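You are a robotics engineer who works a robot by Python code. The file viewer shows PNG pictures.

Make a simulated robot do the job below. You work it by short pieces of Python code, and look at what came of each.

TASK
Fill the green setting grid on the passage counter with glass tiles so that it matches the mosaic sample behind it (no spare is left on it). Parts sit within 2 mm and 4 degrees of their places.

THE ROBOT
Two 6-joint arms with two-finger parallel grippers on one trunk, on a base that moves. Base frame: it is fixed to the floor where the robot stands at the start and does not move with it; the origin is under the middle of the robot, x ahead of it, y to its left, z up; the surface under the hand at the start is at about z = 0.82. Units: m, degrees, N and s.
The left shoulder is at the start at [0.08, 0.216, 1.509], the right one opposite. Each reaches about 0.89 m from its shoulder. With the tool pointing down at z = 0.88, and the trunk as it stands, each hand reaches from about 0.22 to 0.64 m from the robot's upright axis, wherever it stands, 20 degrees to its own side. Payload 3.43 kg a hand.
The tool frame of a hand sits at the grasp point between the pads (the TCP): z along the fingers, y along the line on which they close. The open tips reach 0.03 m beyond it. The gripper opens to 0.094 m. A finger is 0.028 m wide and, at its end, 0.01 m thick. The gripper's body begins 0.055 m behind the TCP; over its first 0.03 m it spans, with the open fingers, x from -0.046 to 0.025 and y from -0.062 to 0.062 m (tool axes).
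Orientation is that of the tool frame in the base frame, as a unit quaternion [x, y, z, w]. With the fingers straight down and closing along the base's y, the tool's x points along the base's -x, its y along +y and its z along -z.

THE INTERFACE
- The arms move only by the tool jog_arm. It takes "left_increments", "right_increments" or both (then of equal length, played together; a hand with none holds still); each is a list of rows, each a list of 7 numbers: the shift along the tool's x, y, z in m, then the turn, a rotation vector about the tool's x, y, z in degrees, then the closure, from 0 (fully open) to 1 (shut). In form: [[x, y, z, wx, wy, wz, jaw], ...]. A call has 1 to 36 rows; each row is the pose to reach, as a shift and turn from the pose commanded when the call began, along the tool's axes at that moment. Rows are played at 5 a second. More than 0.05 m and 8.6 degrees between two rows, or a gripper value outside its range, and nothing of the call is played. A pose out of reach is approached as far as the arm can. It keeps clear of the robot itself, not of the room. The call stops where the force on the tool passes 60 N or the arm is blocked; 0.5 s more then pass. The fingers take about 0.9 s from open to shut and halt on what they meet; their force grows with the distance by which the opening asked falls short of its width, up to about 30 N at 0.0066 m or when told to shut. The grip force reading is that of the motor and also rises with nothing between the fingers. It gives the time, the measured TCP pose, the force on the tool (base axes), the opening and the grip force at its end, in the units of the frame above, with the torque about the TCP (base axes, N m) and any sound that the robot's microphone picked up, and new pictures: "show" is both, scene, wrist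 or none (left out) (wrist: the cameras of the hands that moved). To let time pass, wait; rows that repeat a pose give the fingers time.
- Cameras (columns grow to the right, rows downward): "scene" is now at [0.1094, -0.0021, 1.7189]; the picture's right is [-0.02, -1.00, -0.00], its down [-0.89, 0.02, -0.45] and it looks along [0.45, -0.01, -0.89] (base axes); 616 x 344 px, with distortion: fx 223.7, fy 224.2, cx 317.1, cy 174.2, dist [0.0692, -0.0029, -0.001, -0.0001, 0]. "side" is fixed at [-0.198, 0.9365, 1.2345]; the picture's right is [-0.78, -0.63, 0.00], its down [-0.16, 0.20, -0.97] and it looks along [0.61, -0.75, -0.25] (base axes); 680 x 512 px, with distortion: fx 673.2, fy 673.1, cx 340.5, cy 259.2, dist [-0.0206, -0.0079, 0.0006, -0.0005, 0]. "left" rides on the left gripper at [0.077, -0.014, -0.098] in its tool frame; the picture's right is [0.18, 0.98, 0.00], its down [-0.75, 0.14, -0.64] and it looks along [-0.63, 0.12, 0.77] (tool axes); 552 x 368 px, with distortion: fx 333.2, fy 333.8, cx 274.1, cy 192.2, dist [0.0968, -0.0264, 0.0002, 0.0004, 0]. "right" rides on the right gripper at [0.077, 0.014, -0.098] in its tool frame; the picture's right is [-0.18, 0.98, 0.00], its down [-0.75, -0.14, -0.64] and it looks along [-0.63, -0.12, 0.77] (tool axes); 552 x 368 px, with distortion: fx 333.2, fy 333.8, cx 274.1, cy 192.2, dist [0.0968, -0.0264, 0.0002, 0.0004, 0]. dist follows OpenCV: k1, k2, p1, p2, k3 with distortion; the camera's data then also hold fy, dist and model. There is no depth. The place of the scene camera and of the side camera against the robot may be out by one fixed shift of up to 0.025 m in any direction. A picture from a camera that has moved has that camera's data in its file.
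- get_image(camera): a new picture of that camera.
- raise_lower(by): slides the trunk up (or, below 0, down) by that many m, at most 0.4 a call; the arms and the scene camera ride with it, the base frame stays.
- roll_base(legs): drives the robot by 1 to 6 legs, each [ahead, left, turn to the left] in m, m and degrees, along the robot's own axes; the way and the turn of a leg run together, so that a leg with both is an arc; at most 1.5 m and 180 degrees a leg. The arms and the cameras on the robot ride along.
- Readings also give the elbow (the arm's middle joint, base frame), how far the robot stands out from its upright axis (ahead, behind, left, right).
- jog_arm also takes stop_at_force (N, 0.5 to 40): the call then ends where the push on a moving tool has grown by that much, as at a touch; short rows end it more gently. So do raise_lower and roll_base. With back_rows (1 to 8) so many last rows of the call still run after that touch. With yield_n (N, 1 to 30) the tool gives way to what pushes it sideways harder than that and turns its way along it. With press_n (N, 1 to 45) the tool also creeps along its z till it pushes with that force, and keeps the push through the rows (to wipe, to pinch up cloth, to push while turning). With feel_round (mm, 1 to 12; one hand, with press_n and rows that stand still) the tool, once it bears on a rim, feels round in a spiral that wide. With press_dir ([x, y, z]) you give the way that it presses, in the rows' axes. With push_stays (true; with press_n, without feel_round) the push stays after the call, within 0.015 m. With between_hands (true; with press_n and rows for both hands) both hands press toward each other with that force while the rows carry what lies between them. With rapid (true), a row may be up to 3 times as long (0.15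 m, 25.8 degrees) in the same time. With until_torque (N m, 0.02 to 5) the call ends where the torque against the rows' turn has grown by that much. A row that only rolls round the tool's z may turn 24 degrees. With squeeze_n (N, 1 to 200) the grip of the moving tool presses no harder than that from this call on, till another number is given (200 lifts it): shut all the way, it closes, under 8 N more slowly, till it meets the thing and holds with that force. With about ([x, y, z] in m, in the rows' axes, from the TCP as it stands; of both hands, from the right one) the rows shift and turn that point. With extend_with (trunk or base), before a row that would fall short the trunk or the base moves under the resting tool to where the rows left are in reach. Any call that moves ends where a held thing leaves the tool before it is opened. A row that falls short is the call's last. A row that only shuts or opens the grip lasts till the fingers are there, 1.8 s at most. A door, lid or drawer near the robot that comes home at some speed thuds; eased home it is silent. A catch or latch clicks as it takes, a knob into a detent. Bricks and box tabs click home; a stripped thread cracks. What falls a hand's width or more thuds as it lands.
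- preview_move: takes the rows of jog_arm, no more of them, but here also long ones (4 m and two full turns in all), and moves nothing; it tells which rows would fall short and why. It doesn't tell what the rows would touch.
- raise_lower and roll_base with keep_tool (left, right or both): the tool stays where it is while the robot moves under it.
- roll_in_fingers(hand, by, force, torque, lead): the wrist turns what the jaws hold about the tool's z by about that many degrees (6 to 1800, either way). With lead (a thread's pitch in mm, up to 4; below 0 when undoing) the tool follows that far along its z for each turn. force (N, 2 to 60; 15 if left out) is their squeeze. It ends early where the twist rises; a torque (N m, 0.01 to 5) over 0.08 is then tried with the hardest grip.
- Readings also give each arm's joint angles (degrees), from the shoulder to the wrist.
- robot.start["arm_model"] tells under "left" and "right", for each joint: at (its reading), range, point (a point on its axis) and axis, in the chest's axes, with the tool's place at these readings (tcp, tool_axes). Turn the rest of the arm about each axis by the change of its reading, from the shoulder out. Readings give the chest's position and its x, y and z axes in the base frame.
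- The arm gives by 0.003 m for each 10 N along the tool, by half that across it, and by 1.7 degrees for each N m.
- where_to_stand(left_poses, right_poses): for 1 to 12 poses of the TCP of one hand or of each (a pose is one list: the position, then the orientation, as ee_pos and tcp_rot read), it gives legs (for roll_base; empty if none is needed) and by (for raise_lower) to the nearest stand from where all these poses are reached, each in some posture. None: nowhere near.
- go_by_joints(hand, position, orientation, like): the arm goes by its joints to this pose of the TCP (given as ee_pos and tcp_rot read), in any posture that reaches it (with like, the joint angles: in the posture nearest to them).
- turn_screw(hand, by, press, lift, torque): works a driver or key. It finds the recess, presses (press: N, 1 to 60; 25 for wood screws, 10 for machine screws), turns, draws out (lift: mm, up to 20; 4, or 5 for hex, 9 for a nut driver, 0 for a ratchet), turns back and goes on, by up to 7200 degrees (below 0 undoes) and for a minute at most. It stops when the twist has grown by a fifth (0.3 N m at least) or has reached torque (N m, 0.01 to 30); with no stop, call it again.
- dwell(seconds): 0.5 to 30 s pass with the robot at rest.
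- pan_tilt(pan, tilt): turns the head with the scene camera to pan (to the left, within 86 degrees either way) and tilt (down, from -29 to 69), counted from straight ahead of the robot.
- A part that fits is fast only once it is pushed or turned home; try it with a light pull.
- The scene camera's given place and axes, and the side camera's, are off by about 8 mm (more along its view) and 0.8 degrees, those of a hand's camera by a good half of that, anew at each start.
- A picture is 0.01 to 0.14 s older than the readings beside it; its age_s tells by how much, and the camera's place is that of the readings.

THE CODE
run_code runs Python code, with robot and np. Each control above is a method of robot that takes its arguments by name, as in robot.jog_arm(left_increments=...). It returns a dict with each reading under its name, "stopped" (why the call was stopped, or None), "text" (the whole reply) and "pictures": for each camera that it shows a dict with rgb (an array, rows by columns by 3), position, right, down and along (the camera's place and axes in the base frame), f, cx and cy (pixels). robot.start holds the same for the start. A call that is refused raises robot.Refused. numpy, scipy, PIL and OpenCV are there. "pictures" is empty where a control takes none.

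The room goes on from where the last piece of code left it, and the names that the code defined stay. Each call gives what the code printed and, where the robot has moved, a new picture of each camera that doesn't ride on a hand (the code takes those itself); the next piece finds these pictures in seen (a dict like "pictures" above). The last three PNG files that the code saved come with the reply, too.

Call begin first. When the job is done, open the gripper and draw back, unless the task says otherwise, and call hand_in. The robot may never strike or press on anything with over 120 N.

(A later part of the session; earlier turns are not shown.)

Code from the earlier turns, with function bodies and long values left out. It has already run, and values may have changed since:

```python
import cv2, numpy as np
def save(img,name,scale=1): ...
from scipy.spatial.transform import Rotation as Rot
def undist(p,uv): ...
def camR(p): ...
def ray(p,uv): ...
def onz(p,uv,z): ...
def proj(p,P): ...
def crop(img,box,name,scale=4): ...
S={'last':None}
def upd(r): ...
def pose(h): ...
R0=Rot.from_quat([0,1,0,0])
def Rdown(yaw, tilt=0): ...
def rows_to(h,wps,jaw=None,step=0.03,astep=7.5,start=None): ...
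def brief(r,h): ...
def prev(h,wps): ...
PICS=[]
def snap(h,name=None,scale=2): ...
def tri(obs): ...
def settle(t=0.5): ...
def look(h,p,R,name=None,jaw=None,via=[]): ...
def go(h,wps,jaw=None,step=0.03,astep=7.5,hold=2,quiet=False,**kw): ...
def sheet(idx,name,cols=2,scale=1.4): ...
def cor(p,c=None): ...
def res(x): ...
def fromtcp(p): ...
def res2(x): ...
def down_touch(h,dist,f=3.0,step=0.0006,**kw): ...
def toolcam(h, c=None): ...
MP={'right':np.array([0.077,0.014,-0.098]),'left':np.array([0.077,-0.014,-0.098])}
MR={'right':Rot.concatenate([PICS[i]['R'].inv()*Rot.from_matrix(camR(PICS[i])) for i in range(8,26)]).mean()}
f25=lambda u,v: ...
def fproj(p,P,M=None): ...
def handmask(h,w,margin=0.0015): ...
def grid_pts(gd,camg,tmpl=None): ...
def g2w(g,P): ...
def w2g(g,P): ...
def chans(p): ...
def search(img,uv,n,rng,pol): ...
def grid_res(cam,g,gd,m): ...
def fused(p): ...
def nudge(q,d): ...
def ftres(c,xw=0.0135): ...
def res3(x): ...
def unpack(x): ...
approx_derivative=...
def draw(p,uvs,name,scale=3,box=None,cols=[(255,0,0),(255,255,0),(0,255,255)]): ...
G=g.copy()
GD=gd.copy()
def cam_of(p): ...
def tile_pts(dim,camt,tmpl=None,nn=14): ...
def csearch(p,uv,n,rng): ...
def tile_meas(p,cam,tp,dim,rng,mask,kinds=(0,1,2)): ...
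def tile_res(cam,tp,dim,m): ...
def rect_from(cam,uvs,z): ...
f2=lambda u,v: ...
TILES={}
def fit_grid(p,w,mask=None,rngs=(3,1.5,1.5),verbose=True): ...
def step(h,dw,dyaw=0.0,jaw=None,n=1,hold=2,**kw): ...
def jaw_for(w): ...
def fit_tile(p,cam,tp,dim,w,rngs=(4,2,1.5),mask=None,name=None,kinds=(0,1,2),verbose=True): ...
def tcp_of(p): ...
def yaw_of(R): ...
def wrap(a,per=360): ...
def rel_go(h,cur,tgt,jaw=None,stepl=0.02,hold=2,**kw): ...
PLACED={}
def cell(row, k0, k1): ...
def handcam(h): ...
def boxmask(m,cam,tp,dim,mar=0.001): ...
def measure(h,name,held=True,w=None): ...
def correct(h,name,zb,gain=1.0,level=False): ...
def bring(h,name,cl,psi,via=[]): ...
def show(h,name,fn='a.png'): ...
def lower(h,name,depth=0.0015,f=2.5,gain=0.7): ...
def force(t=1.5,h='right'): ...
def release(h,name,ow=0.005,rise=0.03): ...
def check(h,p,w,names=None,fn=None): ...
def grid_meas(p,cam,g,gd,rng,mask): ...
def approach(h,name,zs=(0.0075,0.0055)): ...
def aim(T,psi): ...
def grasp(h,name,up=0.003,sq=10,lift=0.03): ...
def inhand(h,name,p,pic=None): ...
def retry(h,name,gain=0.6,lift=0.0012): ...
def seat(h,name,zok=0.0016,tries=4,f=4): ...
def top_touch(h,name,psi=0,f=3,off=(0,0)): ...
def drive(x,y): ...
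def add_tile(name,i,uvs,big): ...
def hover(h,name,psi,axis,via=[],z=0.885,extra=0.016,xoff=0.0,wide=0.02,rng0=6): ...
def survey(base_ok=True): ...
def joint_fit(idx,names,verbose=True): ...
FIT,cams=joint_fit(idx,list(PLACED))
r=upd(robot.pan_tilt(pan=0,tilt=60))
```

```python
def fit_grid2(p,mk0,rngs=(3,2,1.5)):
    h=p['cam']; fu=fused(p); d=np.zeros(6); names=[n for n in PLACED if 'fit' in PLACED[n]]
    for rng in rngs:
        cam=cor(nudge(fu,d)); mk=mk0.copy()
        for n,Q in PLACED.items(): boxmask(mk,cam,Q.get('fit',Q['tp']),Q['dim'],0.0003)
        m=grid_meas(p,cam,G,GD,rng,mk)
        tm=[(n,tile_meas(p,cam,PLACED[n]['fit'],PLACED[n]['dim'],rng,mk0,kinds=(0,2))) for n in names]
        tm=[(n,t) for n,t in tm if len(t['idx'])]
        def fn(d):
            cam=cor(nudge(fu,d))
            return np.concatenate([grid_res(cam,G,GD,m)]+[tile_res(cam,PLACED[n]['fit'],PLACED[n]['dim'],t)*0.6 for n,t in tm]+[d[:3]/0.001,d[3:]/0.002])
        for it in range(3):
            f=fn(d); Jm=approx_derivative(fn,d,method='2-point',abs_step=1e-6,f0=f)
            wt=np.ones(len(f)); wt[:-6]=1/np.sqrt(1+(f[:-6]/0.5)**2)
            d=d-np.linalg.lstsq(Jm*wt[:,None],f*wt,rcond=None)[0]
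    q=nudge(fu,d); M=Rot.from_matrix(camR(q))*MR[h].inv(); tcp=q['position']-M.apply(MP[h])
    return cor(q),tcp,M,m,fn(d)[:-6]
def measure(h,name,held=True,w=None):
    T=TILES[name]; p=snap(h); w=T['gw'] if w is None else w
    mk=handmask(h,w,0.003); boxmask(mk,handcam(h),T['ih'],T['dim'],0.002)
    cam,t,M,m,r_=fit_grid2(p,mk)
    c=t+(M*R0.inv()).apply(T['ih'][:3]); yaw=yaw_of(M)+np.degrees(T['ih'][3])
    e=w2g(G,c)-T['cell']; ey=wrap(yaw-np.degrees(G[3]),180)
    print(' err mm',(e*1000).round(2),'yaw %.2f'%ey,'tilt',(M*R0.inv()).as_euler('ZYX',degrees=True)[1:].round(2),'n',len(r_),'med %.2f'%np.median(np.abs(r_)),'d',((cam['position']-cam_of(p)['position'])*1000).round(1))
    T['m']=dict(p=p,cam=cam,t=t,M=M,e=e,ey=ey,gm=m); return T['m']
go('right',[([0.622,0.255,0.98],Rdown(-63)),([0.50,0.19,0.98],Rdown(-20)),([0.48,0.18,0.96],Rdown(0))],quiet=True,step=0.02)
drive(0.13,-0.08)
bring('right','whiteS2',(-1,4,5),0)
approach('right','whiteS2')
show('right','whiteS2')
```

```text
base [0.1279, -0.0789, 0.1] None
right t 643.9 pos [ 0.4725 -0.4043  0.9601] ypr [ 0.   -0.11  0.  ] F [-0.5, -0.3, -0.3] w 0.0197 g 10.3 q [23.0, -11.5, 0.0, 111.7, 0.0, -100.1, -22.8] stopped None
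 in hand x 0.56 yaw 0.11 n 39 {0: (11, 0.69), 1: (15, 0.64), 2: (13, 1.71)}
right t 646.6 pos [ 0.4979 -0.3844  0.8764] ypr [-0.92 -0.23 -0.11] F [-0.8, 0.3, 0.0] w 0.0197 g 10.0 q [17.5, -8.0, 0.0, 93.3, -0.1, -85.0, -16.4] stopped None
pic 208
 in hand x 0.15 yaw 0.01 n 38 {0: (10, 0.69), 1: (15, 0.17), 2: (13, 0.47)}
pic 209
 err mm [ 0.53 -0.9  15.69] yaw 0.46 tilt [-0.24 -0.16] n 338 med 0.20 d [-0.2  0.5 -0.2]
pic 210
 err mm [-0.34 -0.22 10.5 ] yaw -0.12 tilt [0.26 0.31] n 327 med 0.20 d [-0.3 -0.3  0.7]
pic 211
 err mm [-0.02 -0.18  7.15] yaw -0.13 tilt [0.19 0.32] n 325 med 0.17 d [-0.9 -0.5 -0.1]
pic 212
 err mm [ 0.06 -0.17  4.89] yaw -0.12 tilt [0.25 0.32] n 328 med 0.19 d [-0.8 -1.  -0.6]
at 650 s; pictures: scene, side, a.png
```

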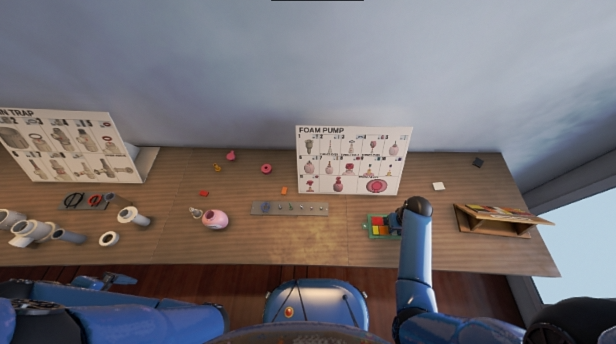

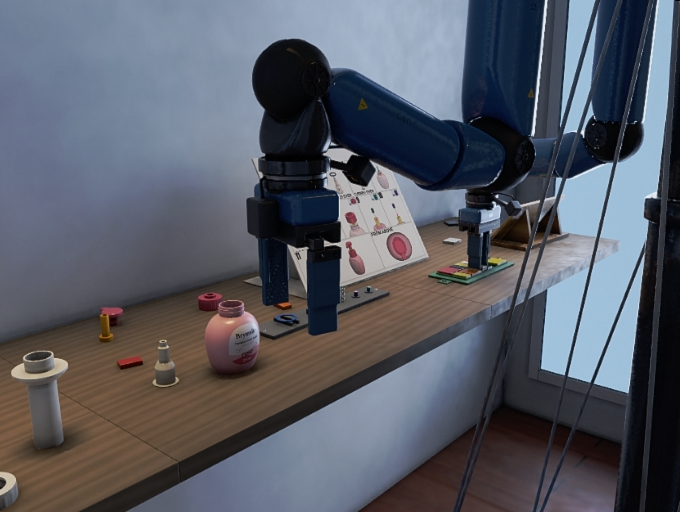

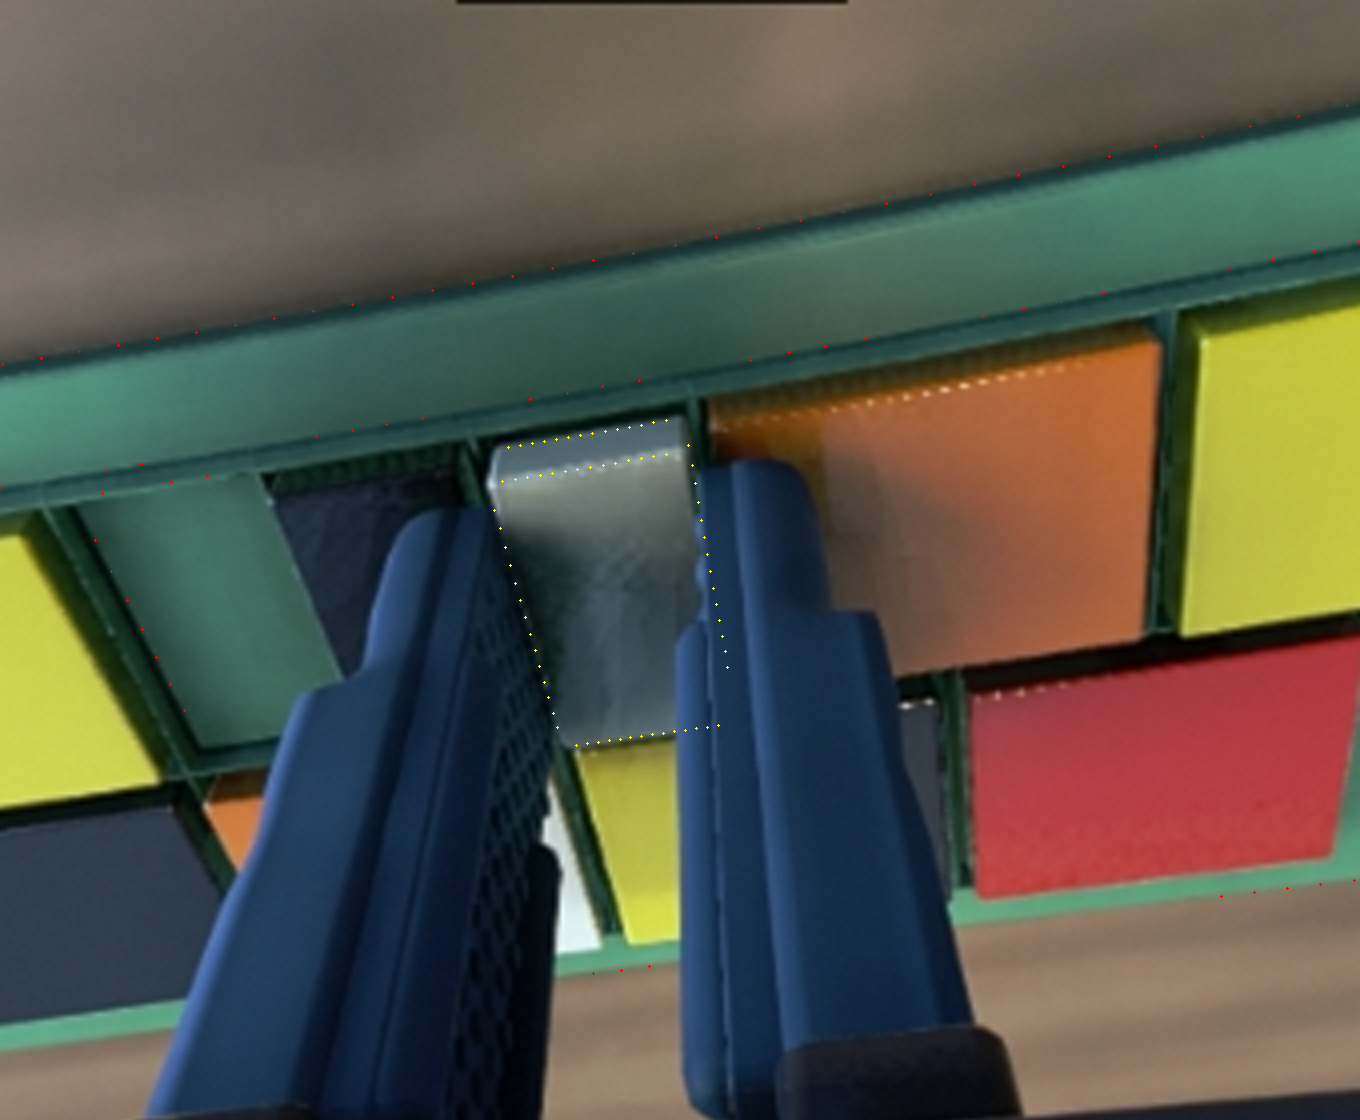

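```python
ok=seat('right','whiteS2',zok=0.0034,tries=2,f=3); print(ok)
if ok:
    step('right',np.array([0,0,0.0003]),n=1,hold=0)
    release('right','whiteS2')
```

```text
right t 652.1 pos [ 0.4974 -0.3814  0.8653] ypr [-1.6   0.12  0.34] F [0.0, -0.5, 0.5] w 0.0197 g 9.7 q [17.5, -7.3, 0.0, 90.4, 0.3, -83.5, -15.8] stopped stopped in row 7 (right hand): the force on the tool changed by as much as was asked; the commanded pose now lies on the row's line, as far along as the tool got
right t 652.6 pos [ 0.4974 -0.3814  0.8653] ypr [-1.6   0.12  0.34] F [-0.4, -0.8, 0.5] w 0.0197 g 9.8 q [17.5, -7.3, 0.0, 90.4, 0.3, -83.5, -15.8] stopped None
pic 213
 err mm [0.2  1.09 3.7 ] yaw -0.12 tilt [0.15 0.33] n 326 med 0.20 d [-0.1 -0.8 -0.2]
pic 214
 err mm [0.26 0.61 4.99] yaw -0.11 tilt [0.24 0.32] n 334 med 0.20 d [ 0.2 -0.8 -0.6]
right t 656.2 pos [ 0.498  -0.3816  0.8638] ypr [-1.6   0.12  0.34] F [-0.5, 0.5, 0.5] w 0.0197 g 10.2 q [17.6, -7.1, 0.0, 90.2, 0.2, -83.4, -15.9] stopped stopped in row 8 (right hand): the force on the tool changed by as much as was asked; the commanded pose now lies on the row's line, as far along as the tool got
right t 656.8 pos [ 0.4979 -0.3816  0.8638] ypr [-1.6   0.12  0.34] F [0.6, -0.2, 0.4] w 0.0197 g 10.1 q [17.6, -7.1, 0.0, 90.2, 0.2, -83.4, -15.9] stopped None
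pic 215
 err mm [0.51 0.06 3.13] yaw -0.14 tilt [0.15 0.27] n 320 med 0.18 d [-0.2 -0.9 -0.3]
 F [-0.2, -0.2, 1.0] T [-0.05, -0.01, 0.0] w 0.0197
True
right t 660.6 pos [ 0.498  -0.384   0.8636] ypr [-1.6   0.35  0.22] F [0.3, -0.3, 0.2] w 0.0245 g 0.1 q [17.8, -7.1, 0.0, 90.2, 0.3, -83.5, -16.2] stopped None
pic 216
right t 663.3 pos [ 0.4988 -0.383   0.8945] ypr [-1.6   0.23  0.23] F [0.3, -0.2, 0.4] w 0.0701 g 0.1 q [17.6, -8.1, 0.0, 96.7, 0.2, -88.8, -15.9] stopped None
pic 217
 grid fit n 96 med 0.16 d [-0.64 -0.38  0.09] [-0.01 -0.06 -0.03] tcp [ 498.1  -383.38  894.63] [-1.53  0.13  0.24]
  whiteS2    du 0.04 dv -1.00 mm, yaw -0.14  n 42 med 0.28
at 663 s; pictures: scene, side, a.png, b.png, c.png
```

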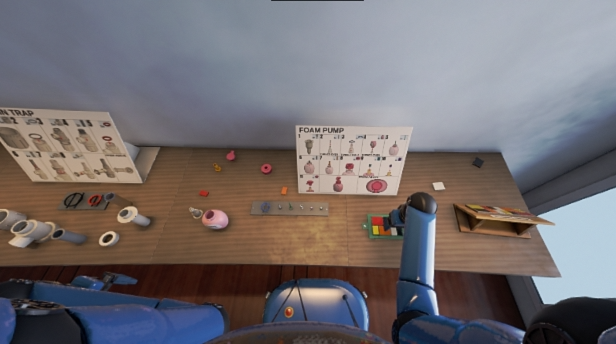

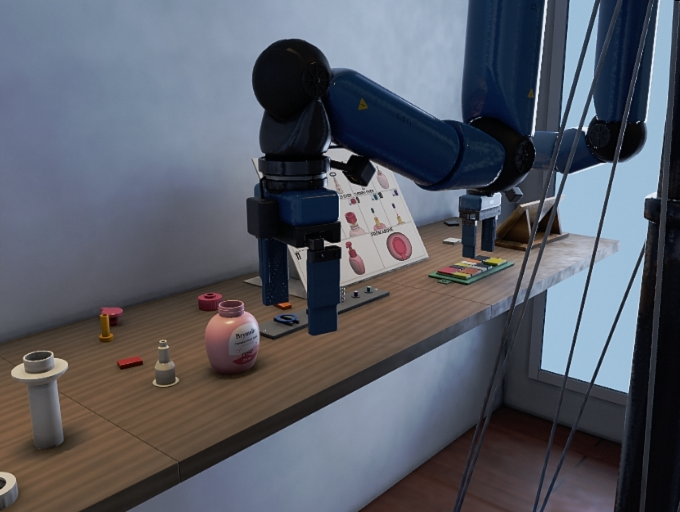

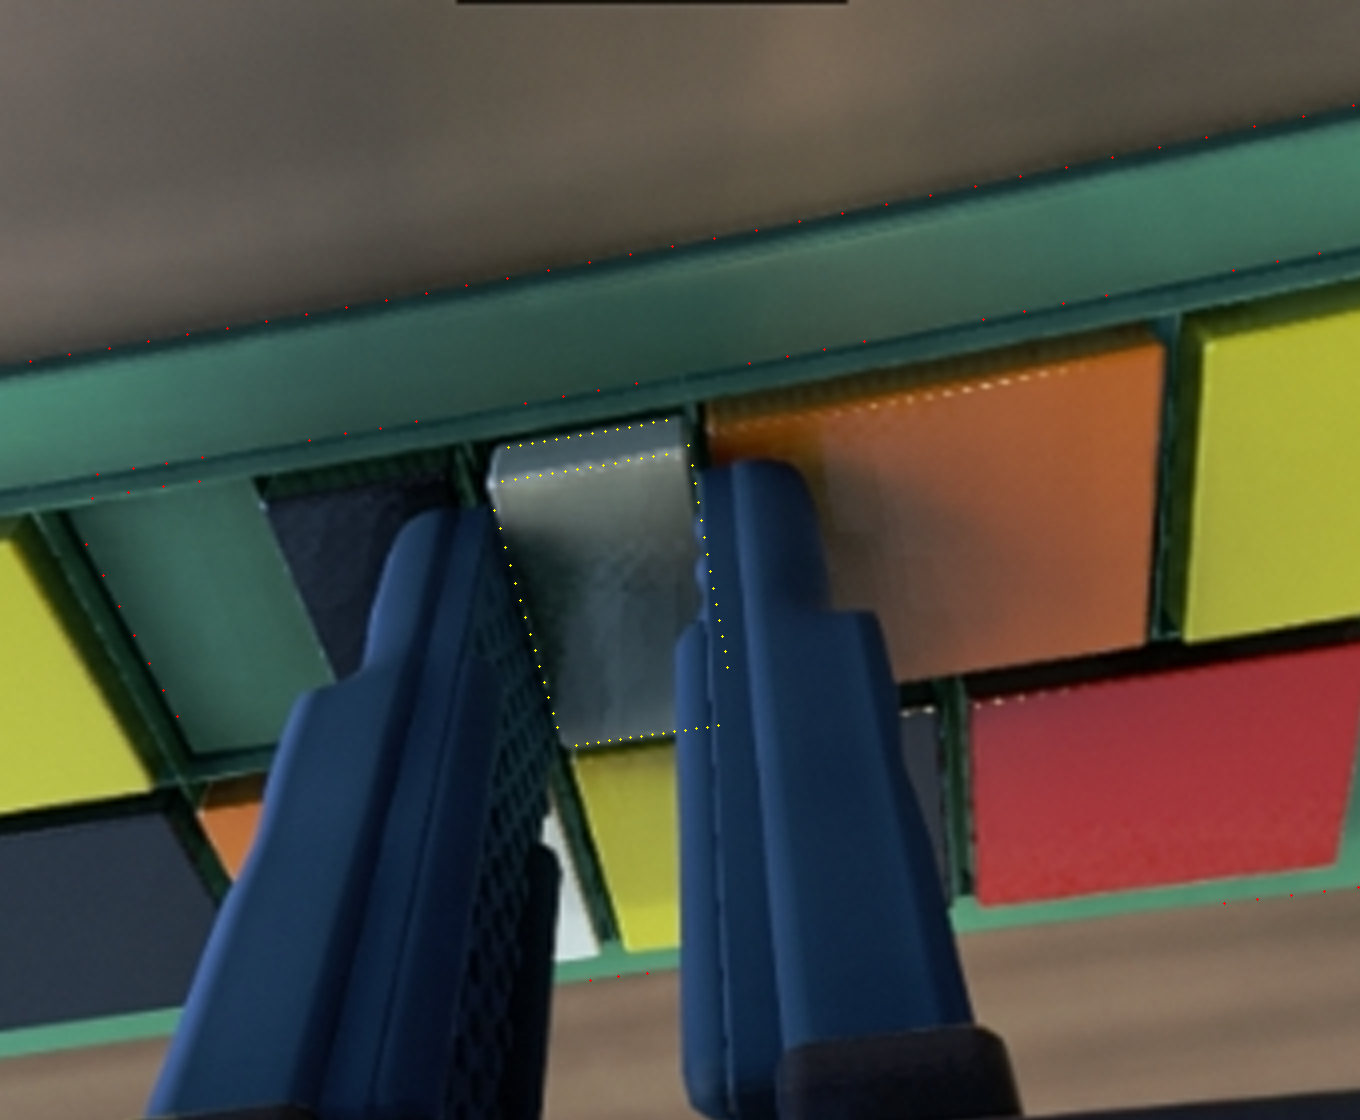

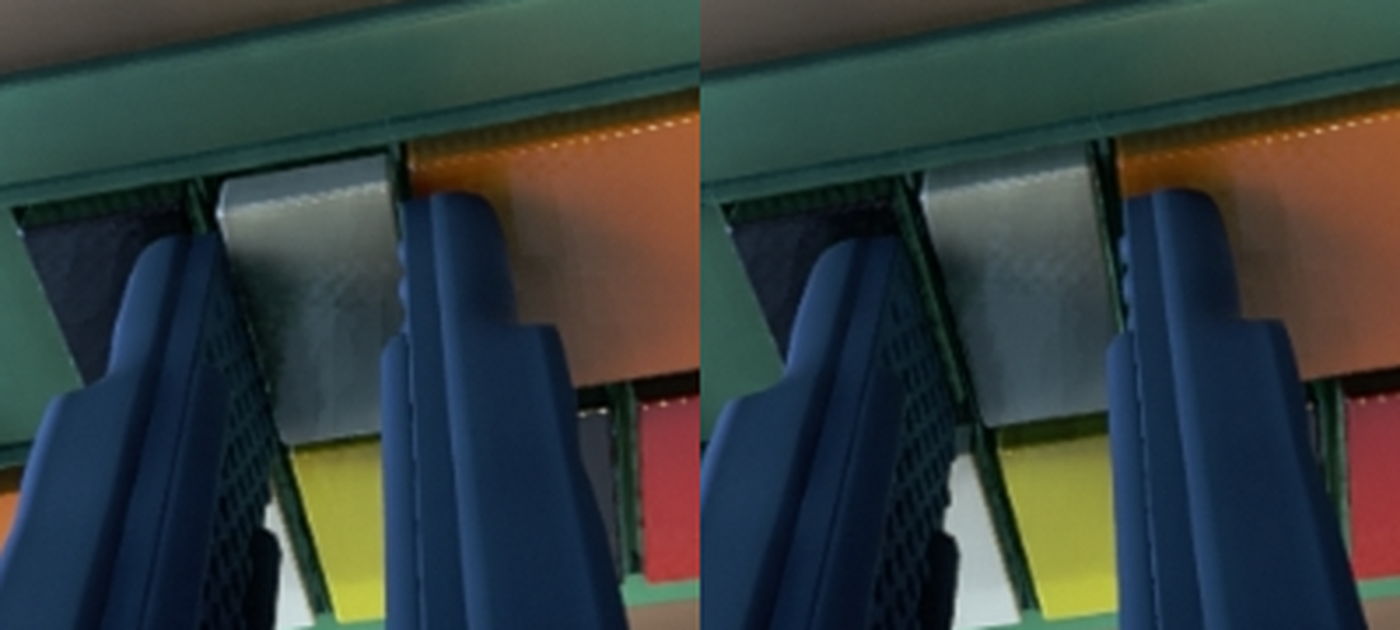

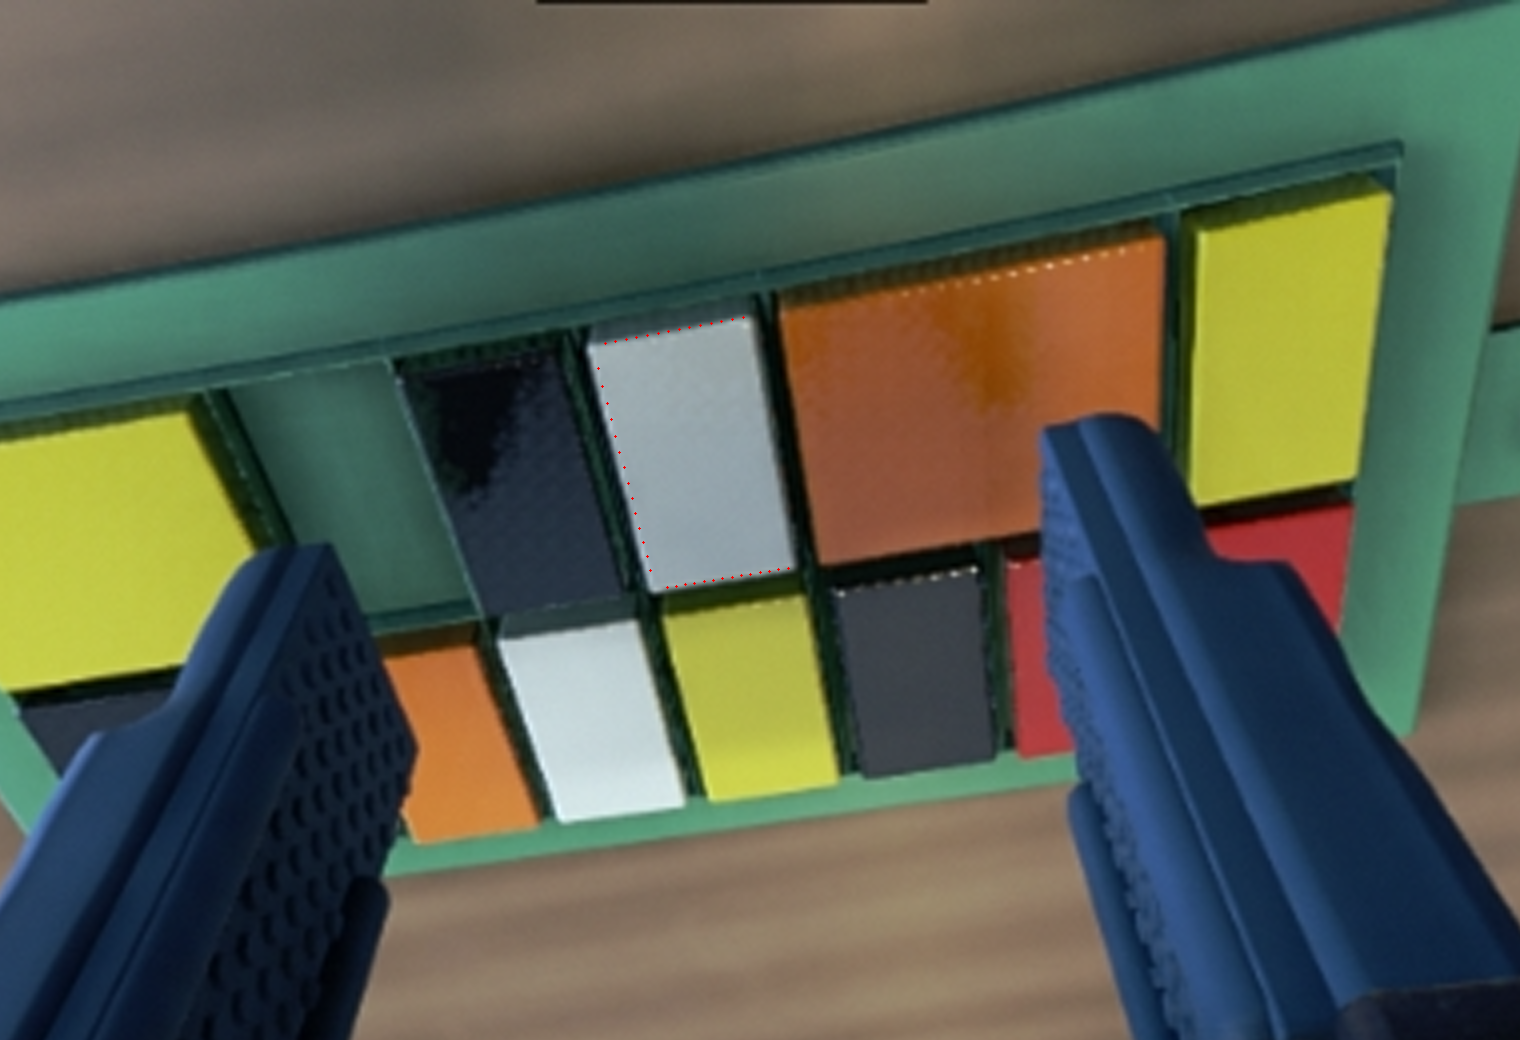

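```python
go('right',[([0.49,-0.36,0.97],Rdown(0)),([0.48,-0.25,1.02],Rdown(20))],quiet=True,jaw=jaw_for(0.04))
drive(0.14,0.50)
go('right',[([0.659,0.398,1.0],Rdown(72))],quiet=True)
hover('right','redS',72,1,wide=0.004)
grasp('right','redS',up=0.0053,sq=12)
```

```text
base [0.1374, 0.4897, -0.0] None
right t 670.1 pos [0.4893 0.3163 1.0199] ypr [20.04 -0.36  0.05] F [0.4, 0.4, -0.2] w 0.0407 g 0.1 q [-9.1, -12.0, 0.0, 122.8, 0.0, -110.6, -10.7] stopped None
pic 218
 tile fit n 67 med 0.29 pose [0.6595 0.3972 0.8205] 71.69 moved [ 0.52 -0.5 ] -0.43
right t 675.6 pos [0.6601 0.3981 0.865 ] ypr [71.45  0.    0.  ] F [-0.4, 0.3, -0.2] w 0.0366 g 0.0 q [-15.5, 19.3, 0.0, 57.6, 0.0, -76.8, -55.8] stopped None
pic 219
 tile fit n 60 med 0.4 pose [0.6596 0.3977 0.8205] 71.92 moved [0.09 0.52] 0.23
 offset mm [-0.51  0.37] dyaw 0.45
right t 680.0 pos [0.6605 0.3959 0.8493] ypr [72.02  0.    0.  ] F [-0.5, -0.3, 0.2] w 0.0366 g 0.1 q [-15.5, 20.8, 0.0, 52.4, 0.0, -73.1, -56.4] stopped stopped in row 17 (right hand): the force on the tool changed by as much as was asked; the commanded pose now lies on the row's line, as far along as the tool got
right t 681.6 pos [0.6604 0.397  0.8543] ypr [72.02  0.    0.  ] F [-1.0, -0.3, 0.7] w 0.0368 g 0.0 q [-15.5, 20.3, 0.0, 54.0, 0.0, -74.3, -56.3] stopped None
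pic 220
 tile fit n 58 med 0.24 pose [0.6594 0.3977 0.8205] 71.87 moved [-0.18 -0.04] -0.05
right t 684.7 pos [0.6621 0.3965 0.856 ] ypr [72.02  0.    0.  ] F [0.4, -0.2, 0.6] w 0.0193 g 11.3 q [-15.4, 20.3, 0.0, 54.2, 0.0, -74.5, -56.4] stopped None
pic 221
right t 686.7 pos [0.6613 0.3987 0.8848] ypr [72.02  0.    0.  ] F [-0.3, 0.3, -0.9] w 0.0193 g 11.4 q [-15.4, 18.3, 0.0, 62.7, 0.0, -81.0, -56.4] stopped None
pic 222
 in hand x 1.31 yaw 0.03 n 35 {0: (10, 0.43), 1: (14, 0.26), 2: (11, 1.35)}
 in hand x 1.35 yaw -0.02 n 37 {0: (10, 0.5), 1: (14, 0.39), 2: (13, 1.72)}
at 687 s; pictures: scene, side, a.png, b.png
```

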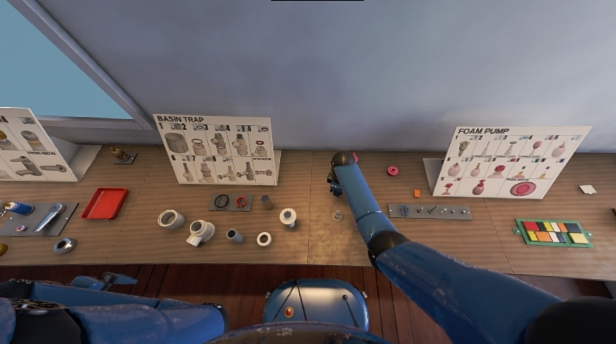

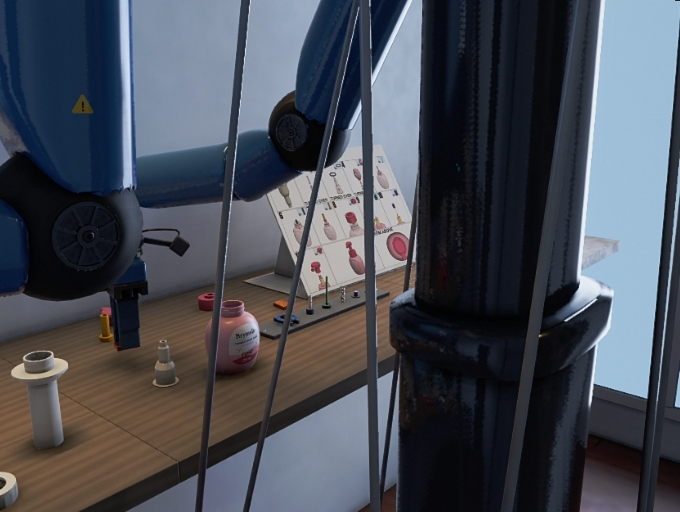

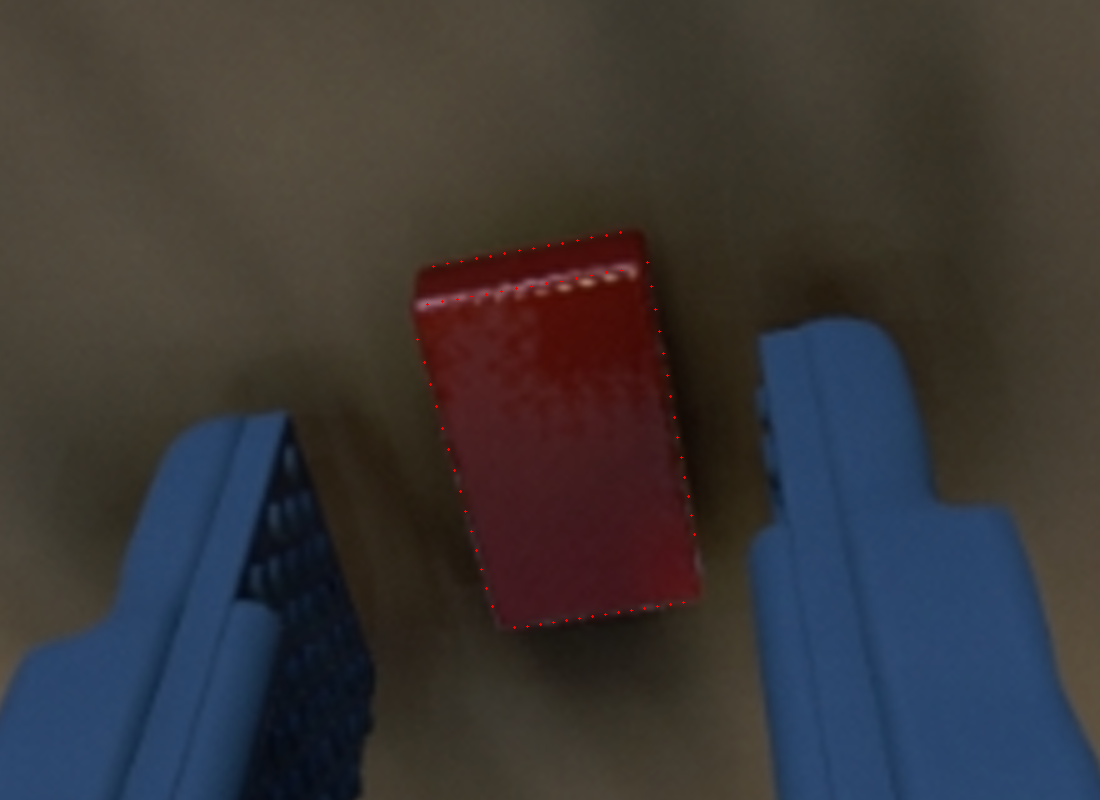

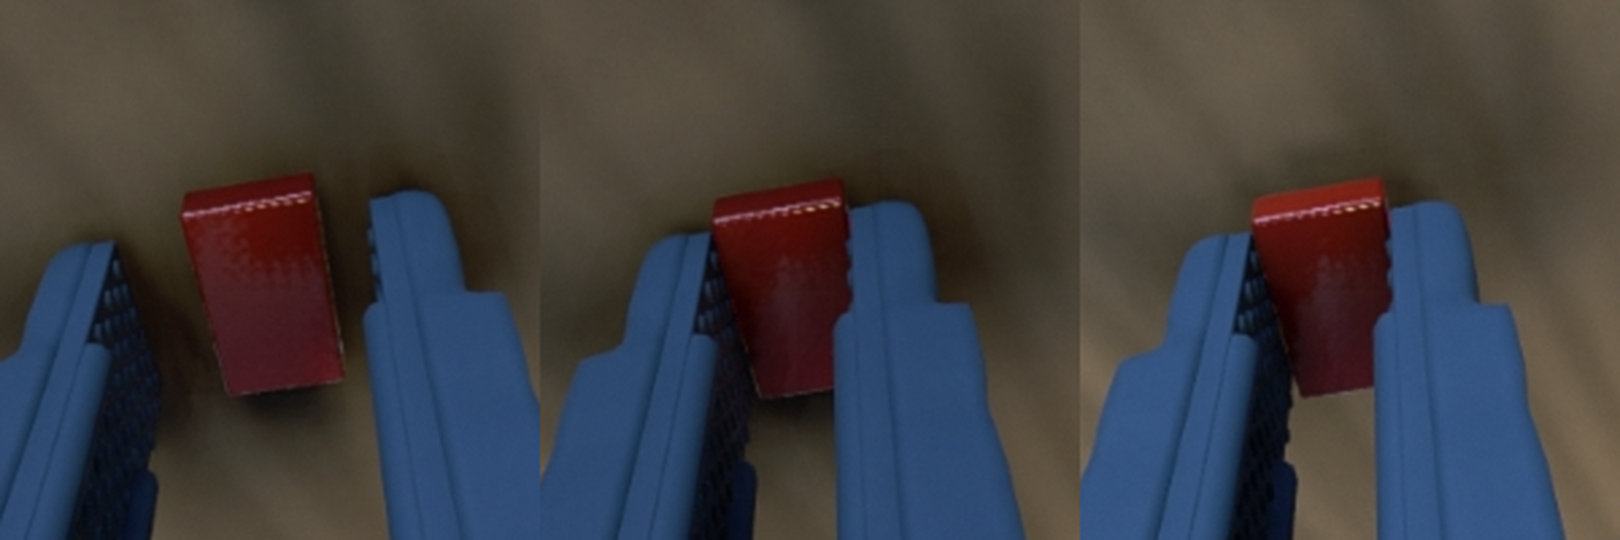

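```python
go('right',[([0.659,0.395,0.98],Rdown(72)),([0.62,0.25,0.98],Rdown(35))],quiet=True,step=0.015)
go('right',[([0.50,0.18,0.98],Rdown(0)),([0.48,0.17,0.95],Rdown(0))],step=0.015)
inhand('right','redS',snap('right'))
drive(0.13,-0.10)
bring('right','redS',(-1,2,3),0)
approach('right','redS')
ok=seat('right','redS',zok=0.0033,tries=3,f=3); print(ok)
```

```text
right t 693.9 pos [0.4778 0.1722 0.9505] ypr [ 0.11 -0.23 -0.11] F [-0.6, 0.5, -0.9] w 0.0193 g 11.4 q [22.1, -12.6, 0.0, 110.8, 0.0, -98.1, -21.9] stopped None
pic 223
 in hand x 1.54 yaw -0.08 n 37 {0: (10, 0.65), 1: (14, 0.52), 2: (13, 1.79)}
base [0.135, -0.1008, 0.5] None
right t 698.0 pos [ 0.4756 -0.4194  0.9513] ypr [ 0.23 -0.23 -0.12] F [0.4, -0.6, -0.1] w 0.0193 g 11.6 q [22.0, -12.5, 0.0, 110.8, 0.0, -98.1, -21.9] stopped None
 in hand x 1.36 yaw -0.02 n 37 {0: (10, 0.5), 1: (14, 0.39), 2: (13, 1.72)}
right t 700.9 pos [ 0.4951 -0.4292  0.8758] ypr [-1.38  0.23 -0.  ] F [0.8, -1.0, -0.8] w 0.0193 g 11.7 q [22.2, -7.9, 0.0, 93.1, 0.0, -85.4, -20.6] stopped None
pic 224
 in hand x 1.37 yaw -0.00 n 37 {0: (10, 0.43), 1: (14, 0.96), 2: (13, 1.35)}
pic 225
 err mm [-0.87 -0.99 14.83] yaw -0.12 tilt [0.13 0.12] n 313 med 0.24 d [-0.8 -0.7 -0.1]
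pic 226
 err mm [0.54 0.03 9.86] yaw -0.11 tilt [-0.38  0.19] n 314 med 0.20 d [-0.9 -0.7 -0.3]
pic 227
 err mm [-0.47 -0.04  7.67] yaw -0.10 tilt [-0.36  0.19] n 303 med 0.21 d [-0.   0.  -0.2]
pic 228
 err mm [ 0.62 -0.01  5.52] yaw -0.09 tilt [-0.37  0.19] n 301 med 0.18 d [-0.2 -0.1 -0.5]
right t 705.9 pos [ 0.4957 -0.4295  0.8638] ypr [-1.26 -0.34  0.12] F [0.3, -0.1, -0.3] w 0.0193 g 11.4 q [22.1, -7.5, 0.0, 90.5, 0.2, -82.8, -20.5] stopped stopped in row 6 (right hand): the force on the tool changed by as much as was asked; the commanded pose now lies on the row's line, as far along as the tool got
right t 706.4 pos [ 0.4957 -0.4294  0.8638] ypr [-1.26 -0.34  0.12] F [0.2, 0.1, 0.3] w 0.0193 g 12.2 q [22.1, -7.5, 0.0, 90.5, 0.2, -82.8, -20.5] stopped None
pic 229
 err mm [ 0.71 -0.49  2.75] yaw -0.07 tilt [-0.38  0.16] n 287 med 0.19 d [-0.2 -0.4  0.5]
 F [-0.6, -0.7, 0.1] T [-0.02, 0.02, 0.01] w 0.0193
True
at 707 s; pictures: scene, side, a.png
```

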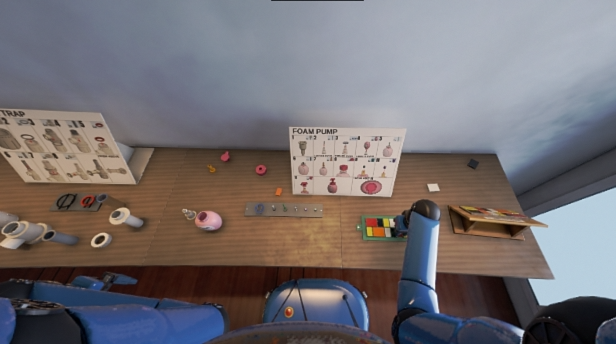

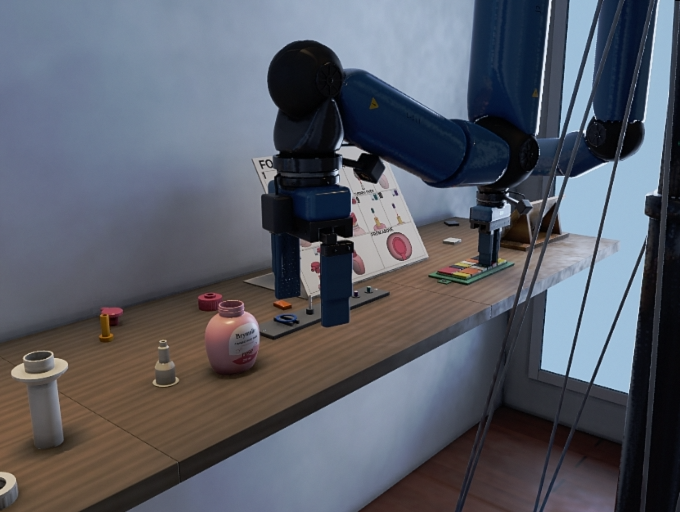

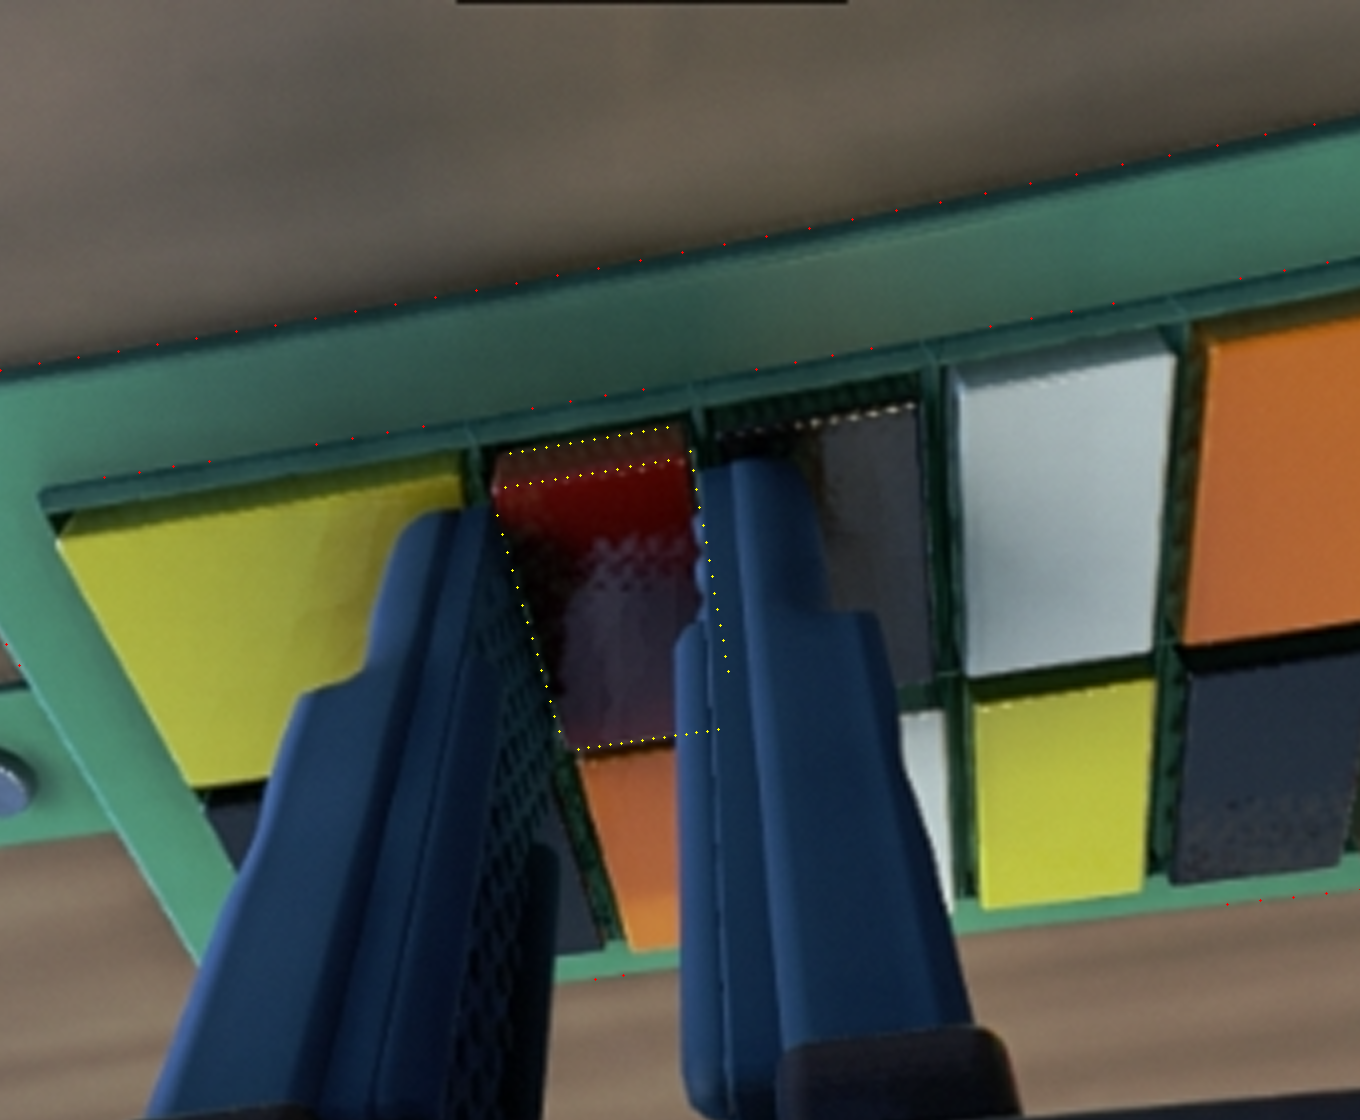

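```python
step('right',np.array([0,0,0.0002]),n=1,hold=0)
release('right','redS')
go('right',[([0.50,-0.42,0.95],Rdown(0)),([0.49,-0.22,0.99],Rdown(0))],quiet=True,jaw=0.0)
drive(0.13,-0.35)
idx=survey()
FIT,cams=joint_fit(idx,list(PLACED))
sheet([idx[0],idx[4],idx[7],idx[9]],'a.png')
```

```text
right t 710.4 pos [ 0.4964 -0.4288  0.8643] ypr [-1.26 -0.34  0.12] F [0.2, -0.5, -0.1] w 0.0243 g 0.1 q [22.0, -7.5, 0.0, 90.7, 0.2, -82.9, -20.4] stopped None
pic 230
right t 713.1 pos [ 0.4956 -0.4286  0.8944] ypr [-1.26 -0.34  0.12] F [0.9, -0.3, -0.3] w 0.0703 g 0.1 q [22.1, -8.4, 0.0, 96.9, 0.2, -88.3, -20.4] stopped None
pic 231
 grid fit n 108 med 0.11 d [ 0.16 -0.78 -0.2 ] [-0.06 -0.04 -0.07] tcp [ 496.31 -429.37  894.5 ] [-1.37 -0.32  0.03]
  redS       du 0.88 dv -0.44 mm, yaw -0.37  n 38 med 0.36
base [0.1275, -0.3488, -0.0] None
right t 718.2 pos [ 0.4844 -0.4709  0.9889] ypr [0.   0.11 0.11] F [0.4, 0.3, 0.0] w 0.0944 g 0.1 q [-19.3, -9.6, 0.0, 115.1, 0.1, -105.6, 19.4] stopped None
pic 232
pic 233
pic 234
pic 235
pic 236
pic 237
pic 238
pic 239
pic 240
pic 241
median px [0.15 0.17 0.16 0.16 0.14 0.14 0.18 0.17 0.14 0.12]
  blackS1   du  0.23 dv -0.11 dz  1.16 mm  yaw  0.70
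  yellowS1  du  0.15 dv  0.22 dz  1.66 mm  yaw  0.19
  whiteS1   du -0.02 dv  0.27 dz  1.70 mm  yaw -0.35
  redB      du  0.28 dv -0.17 dz  1.26 mm  yaw  0.13
  orangeB   du -0.15 dv -0.83 dz  1.61 mm  yaw  0.13
  yellowS2  du  0.19 dv -0.46 dz  1.32 mm  yaw  0.64
  orangeS1  du  0.16 dv  0.45 dz  1.74 mm  yaw  0.20
  blackS2   du -0.14 dv -0.48 dz  1.72 mm  yaw  0.53
  blackB    du -0.39 dv  0.44 dz  1.27 mm  yaw  0.30
  yellowB   du -0.23 dv  0.85 dz  1.66 mm  yaw  0.25
  whiteS2   du -0.14 dv -0.48 dz  1.63 mm  yaw -0.19
  redS      du  0.35 dv -0.09 dz  1.67 mm  yaw -0.09
at 740 s; pictures: scene, side, b.png, c.png, a.png
```

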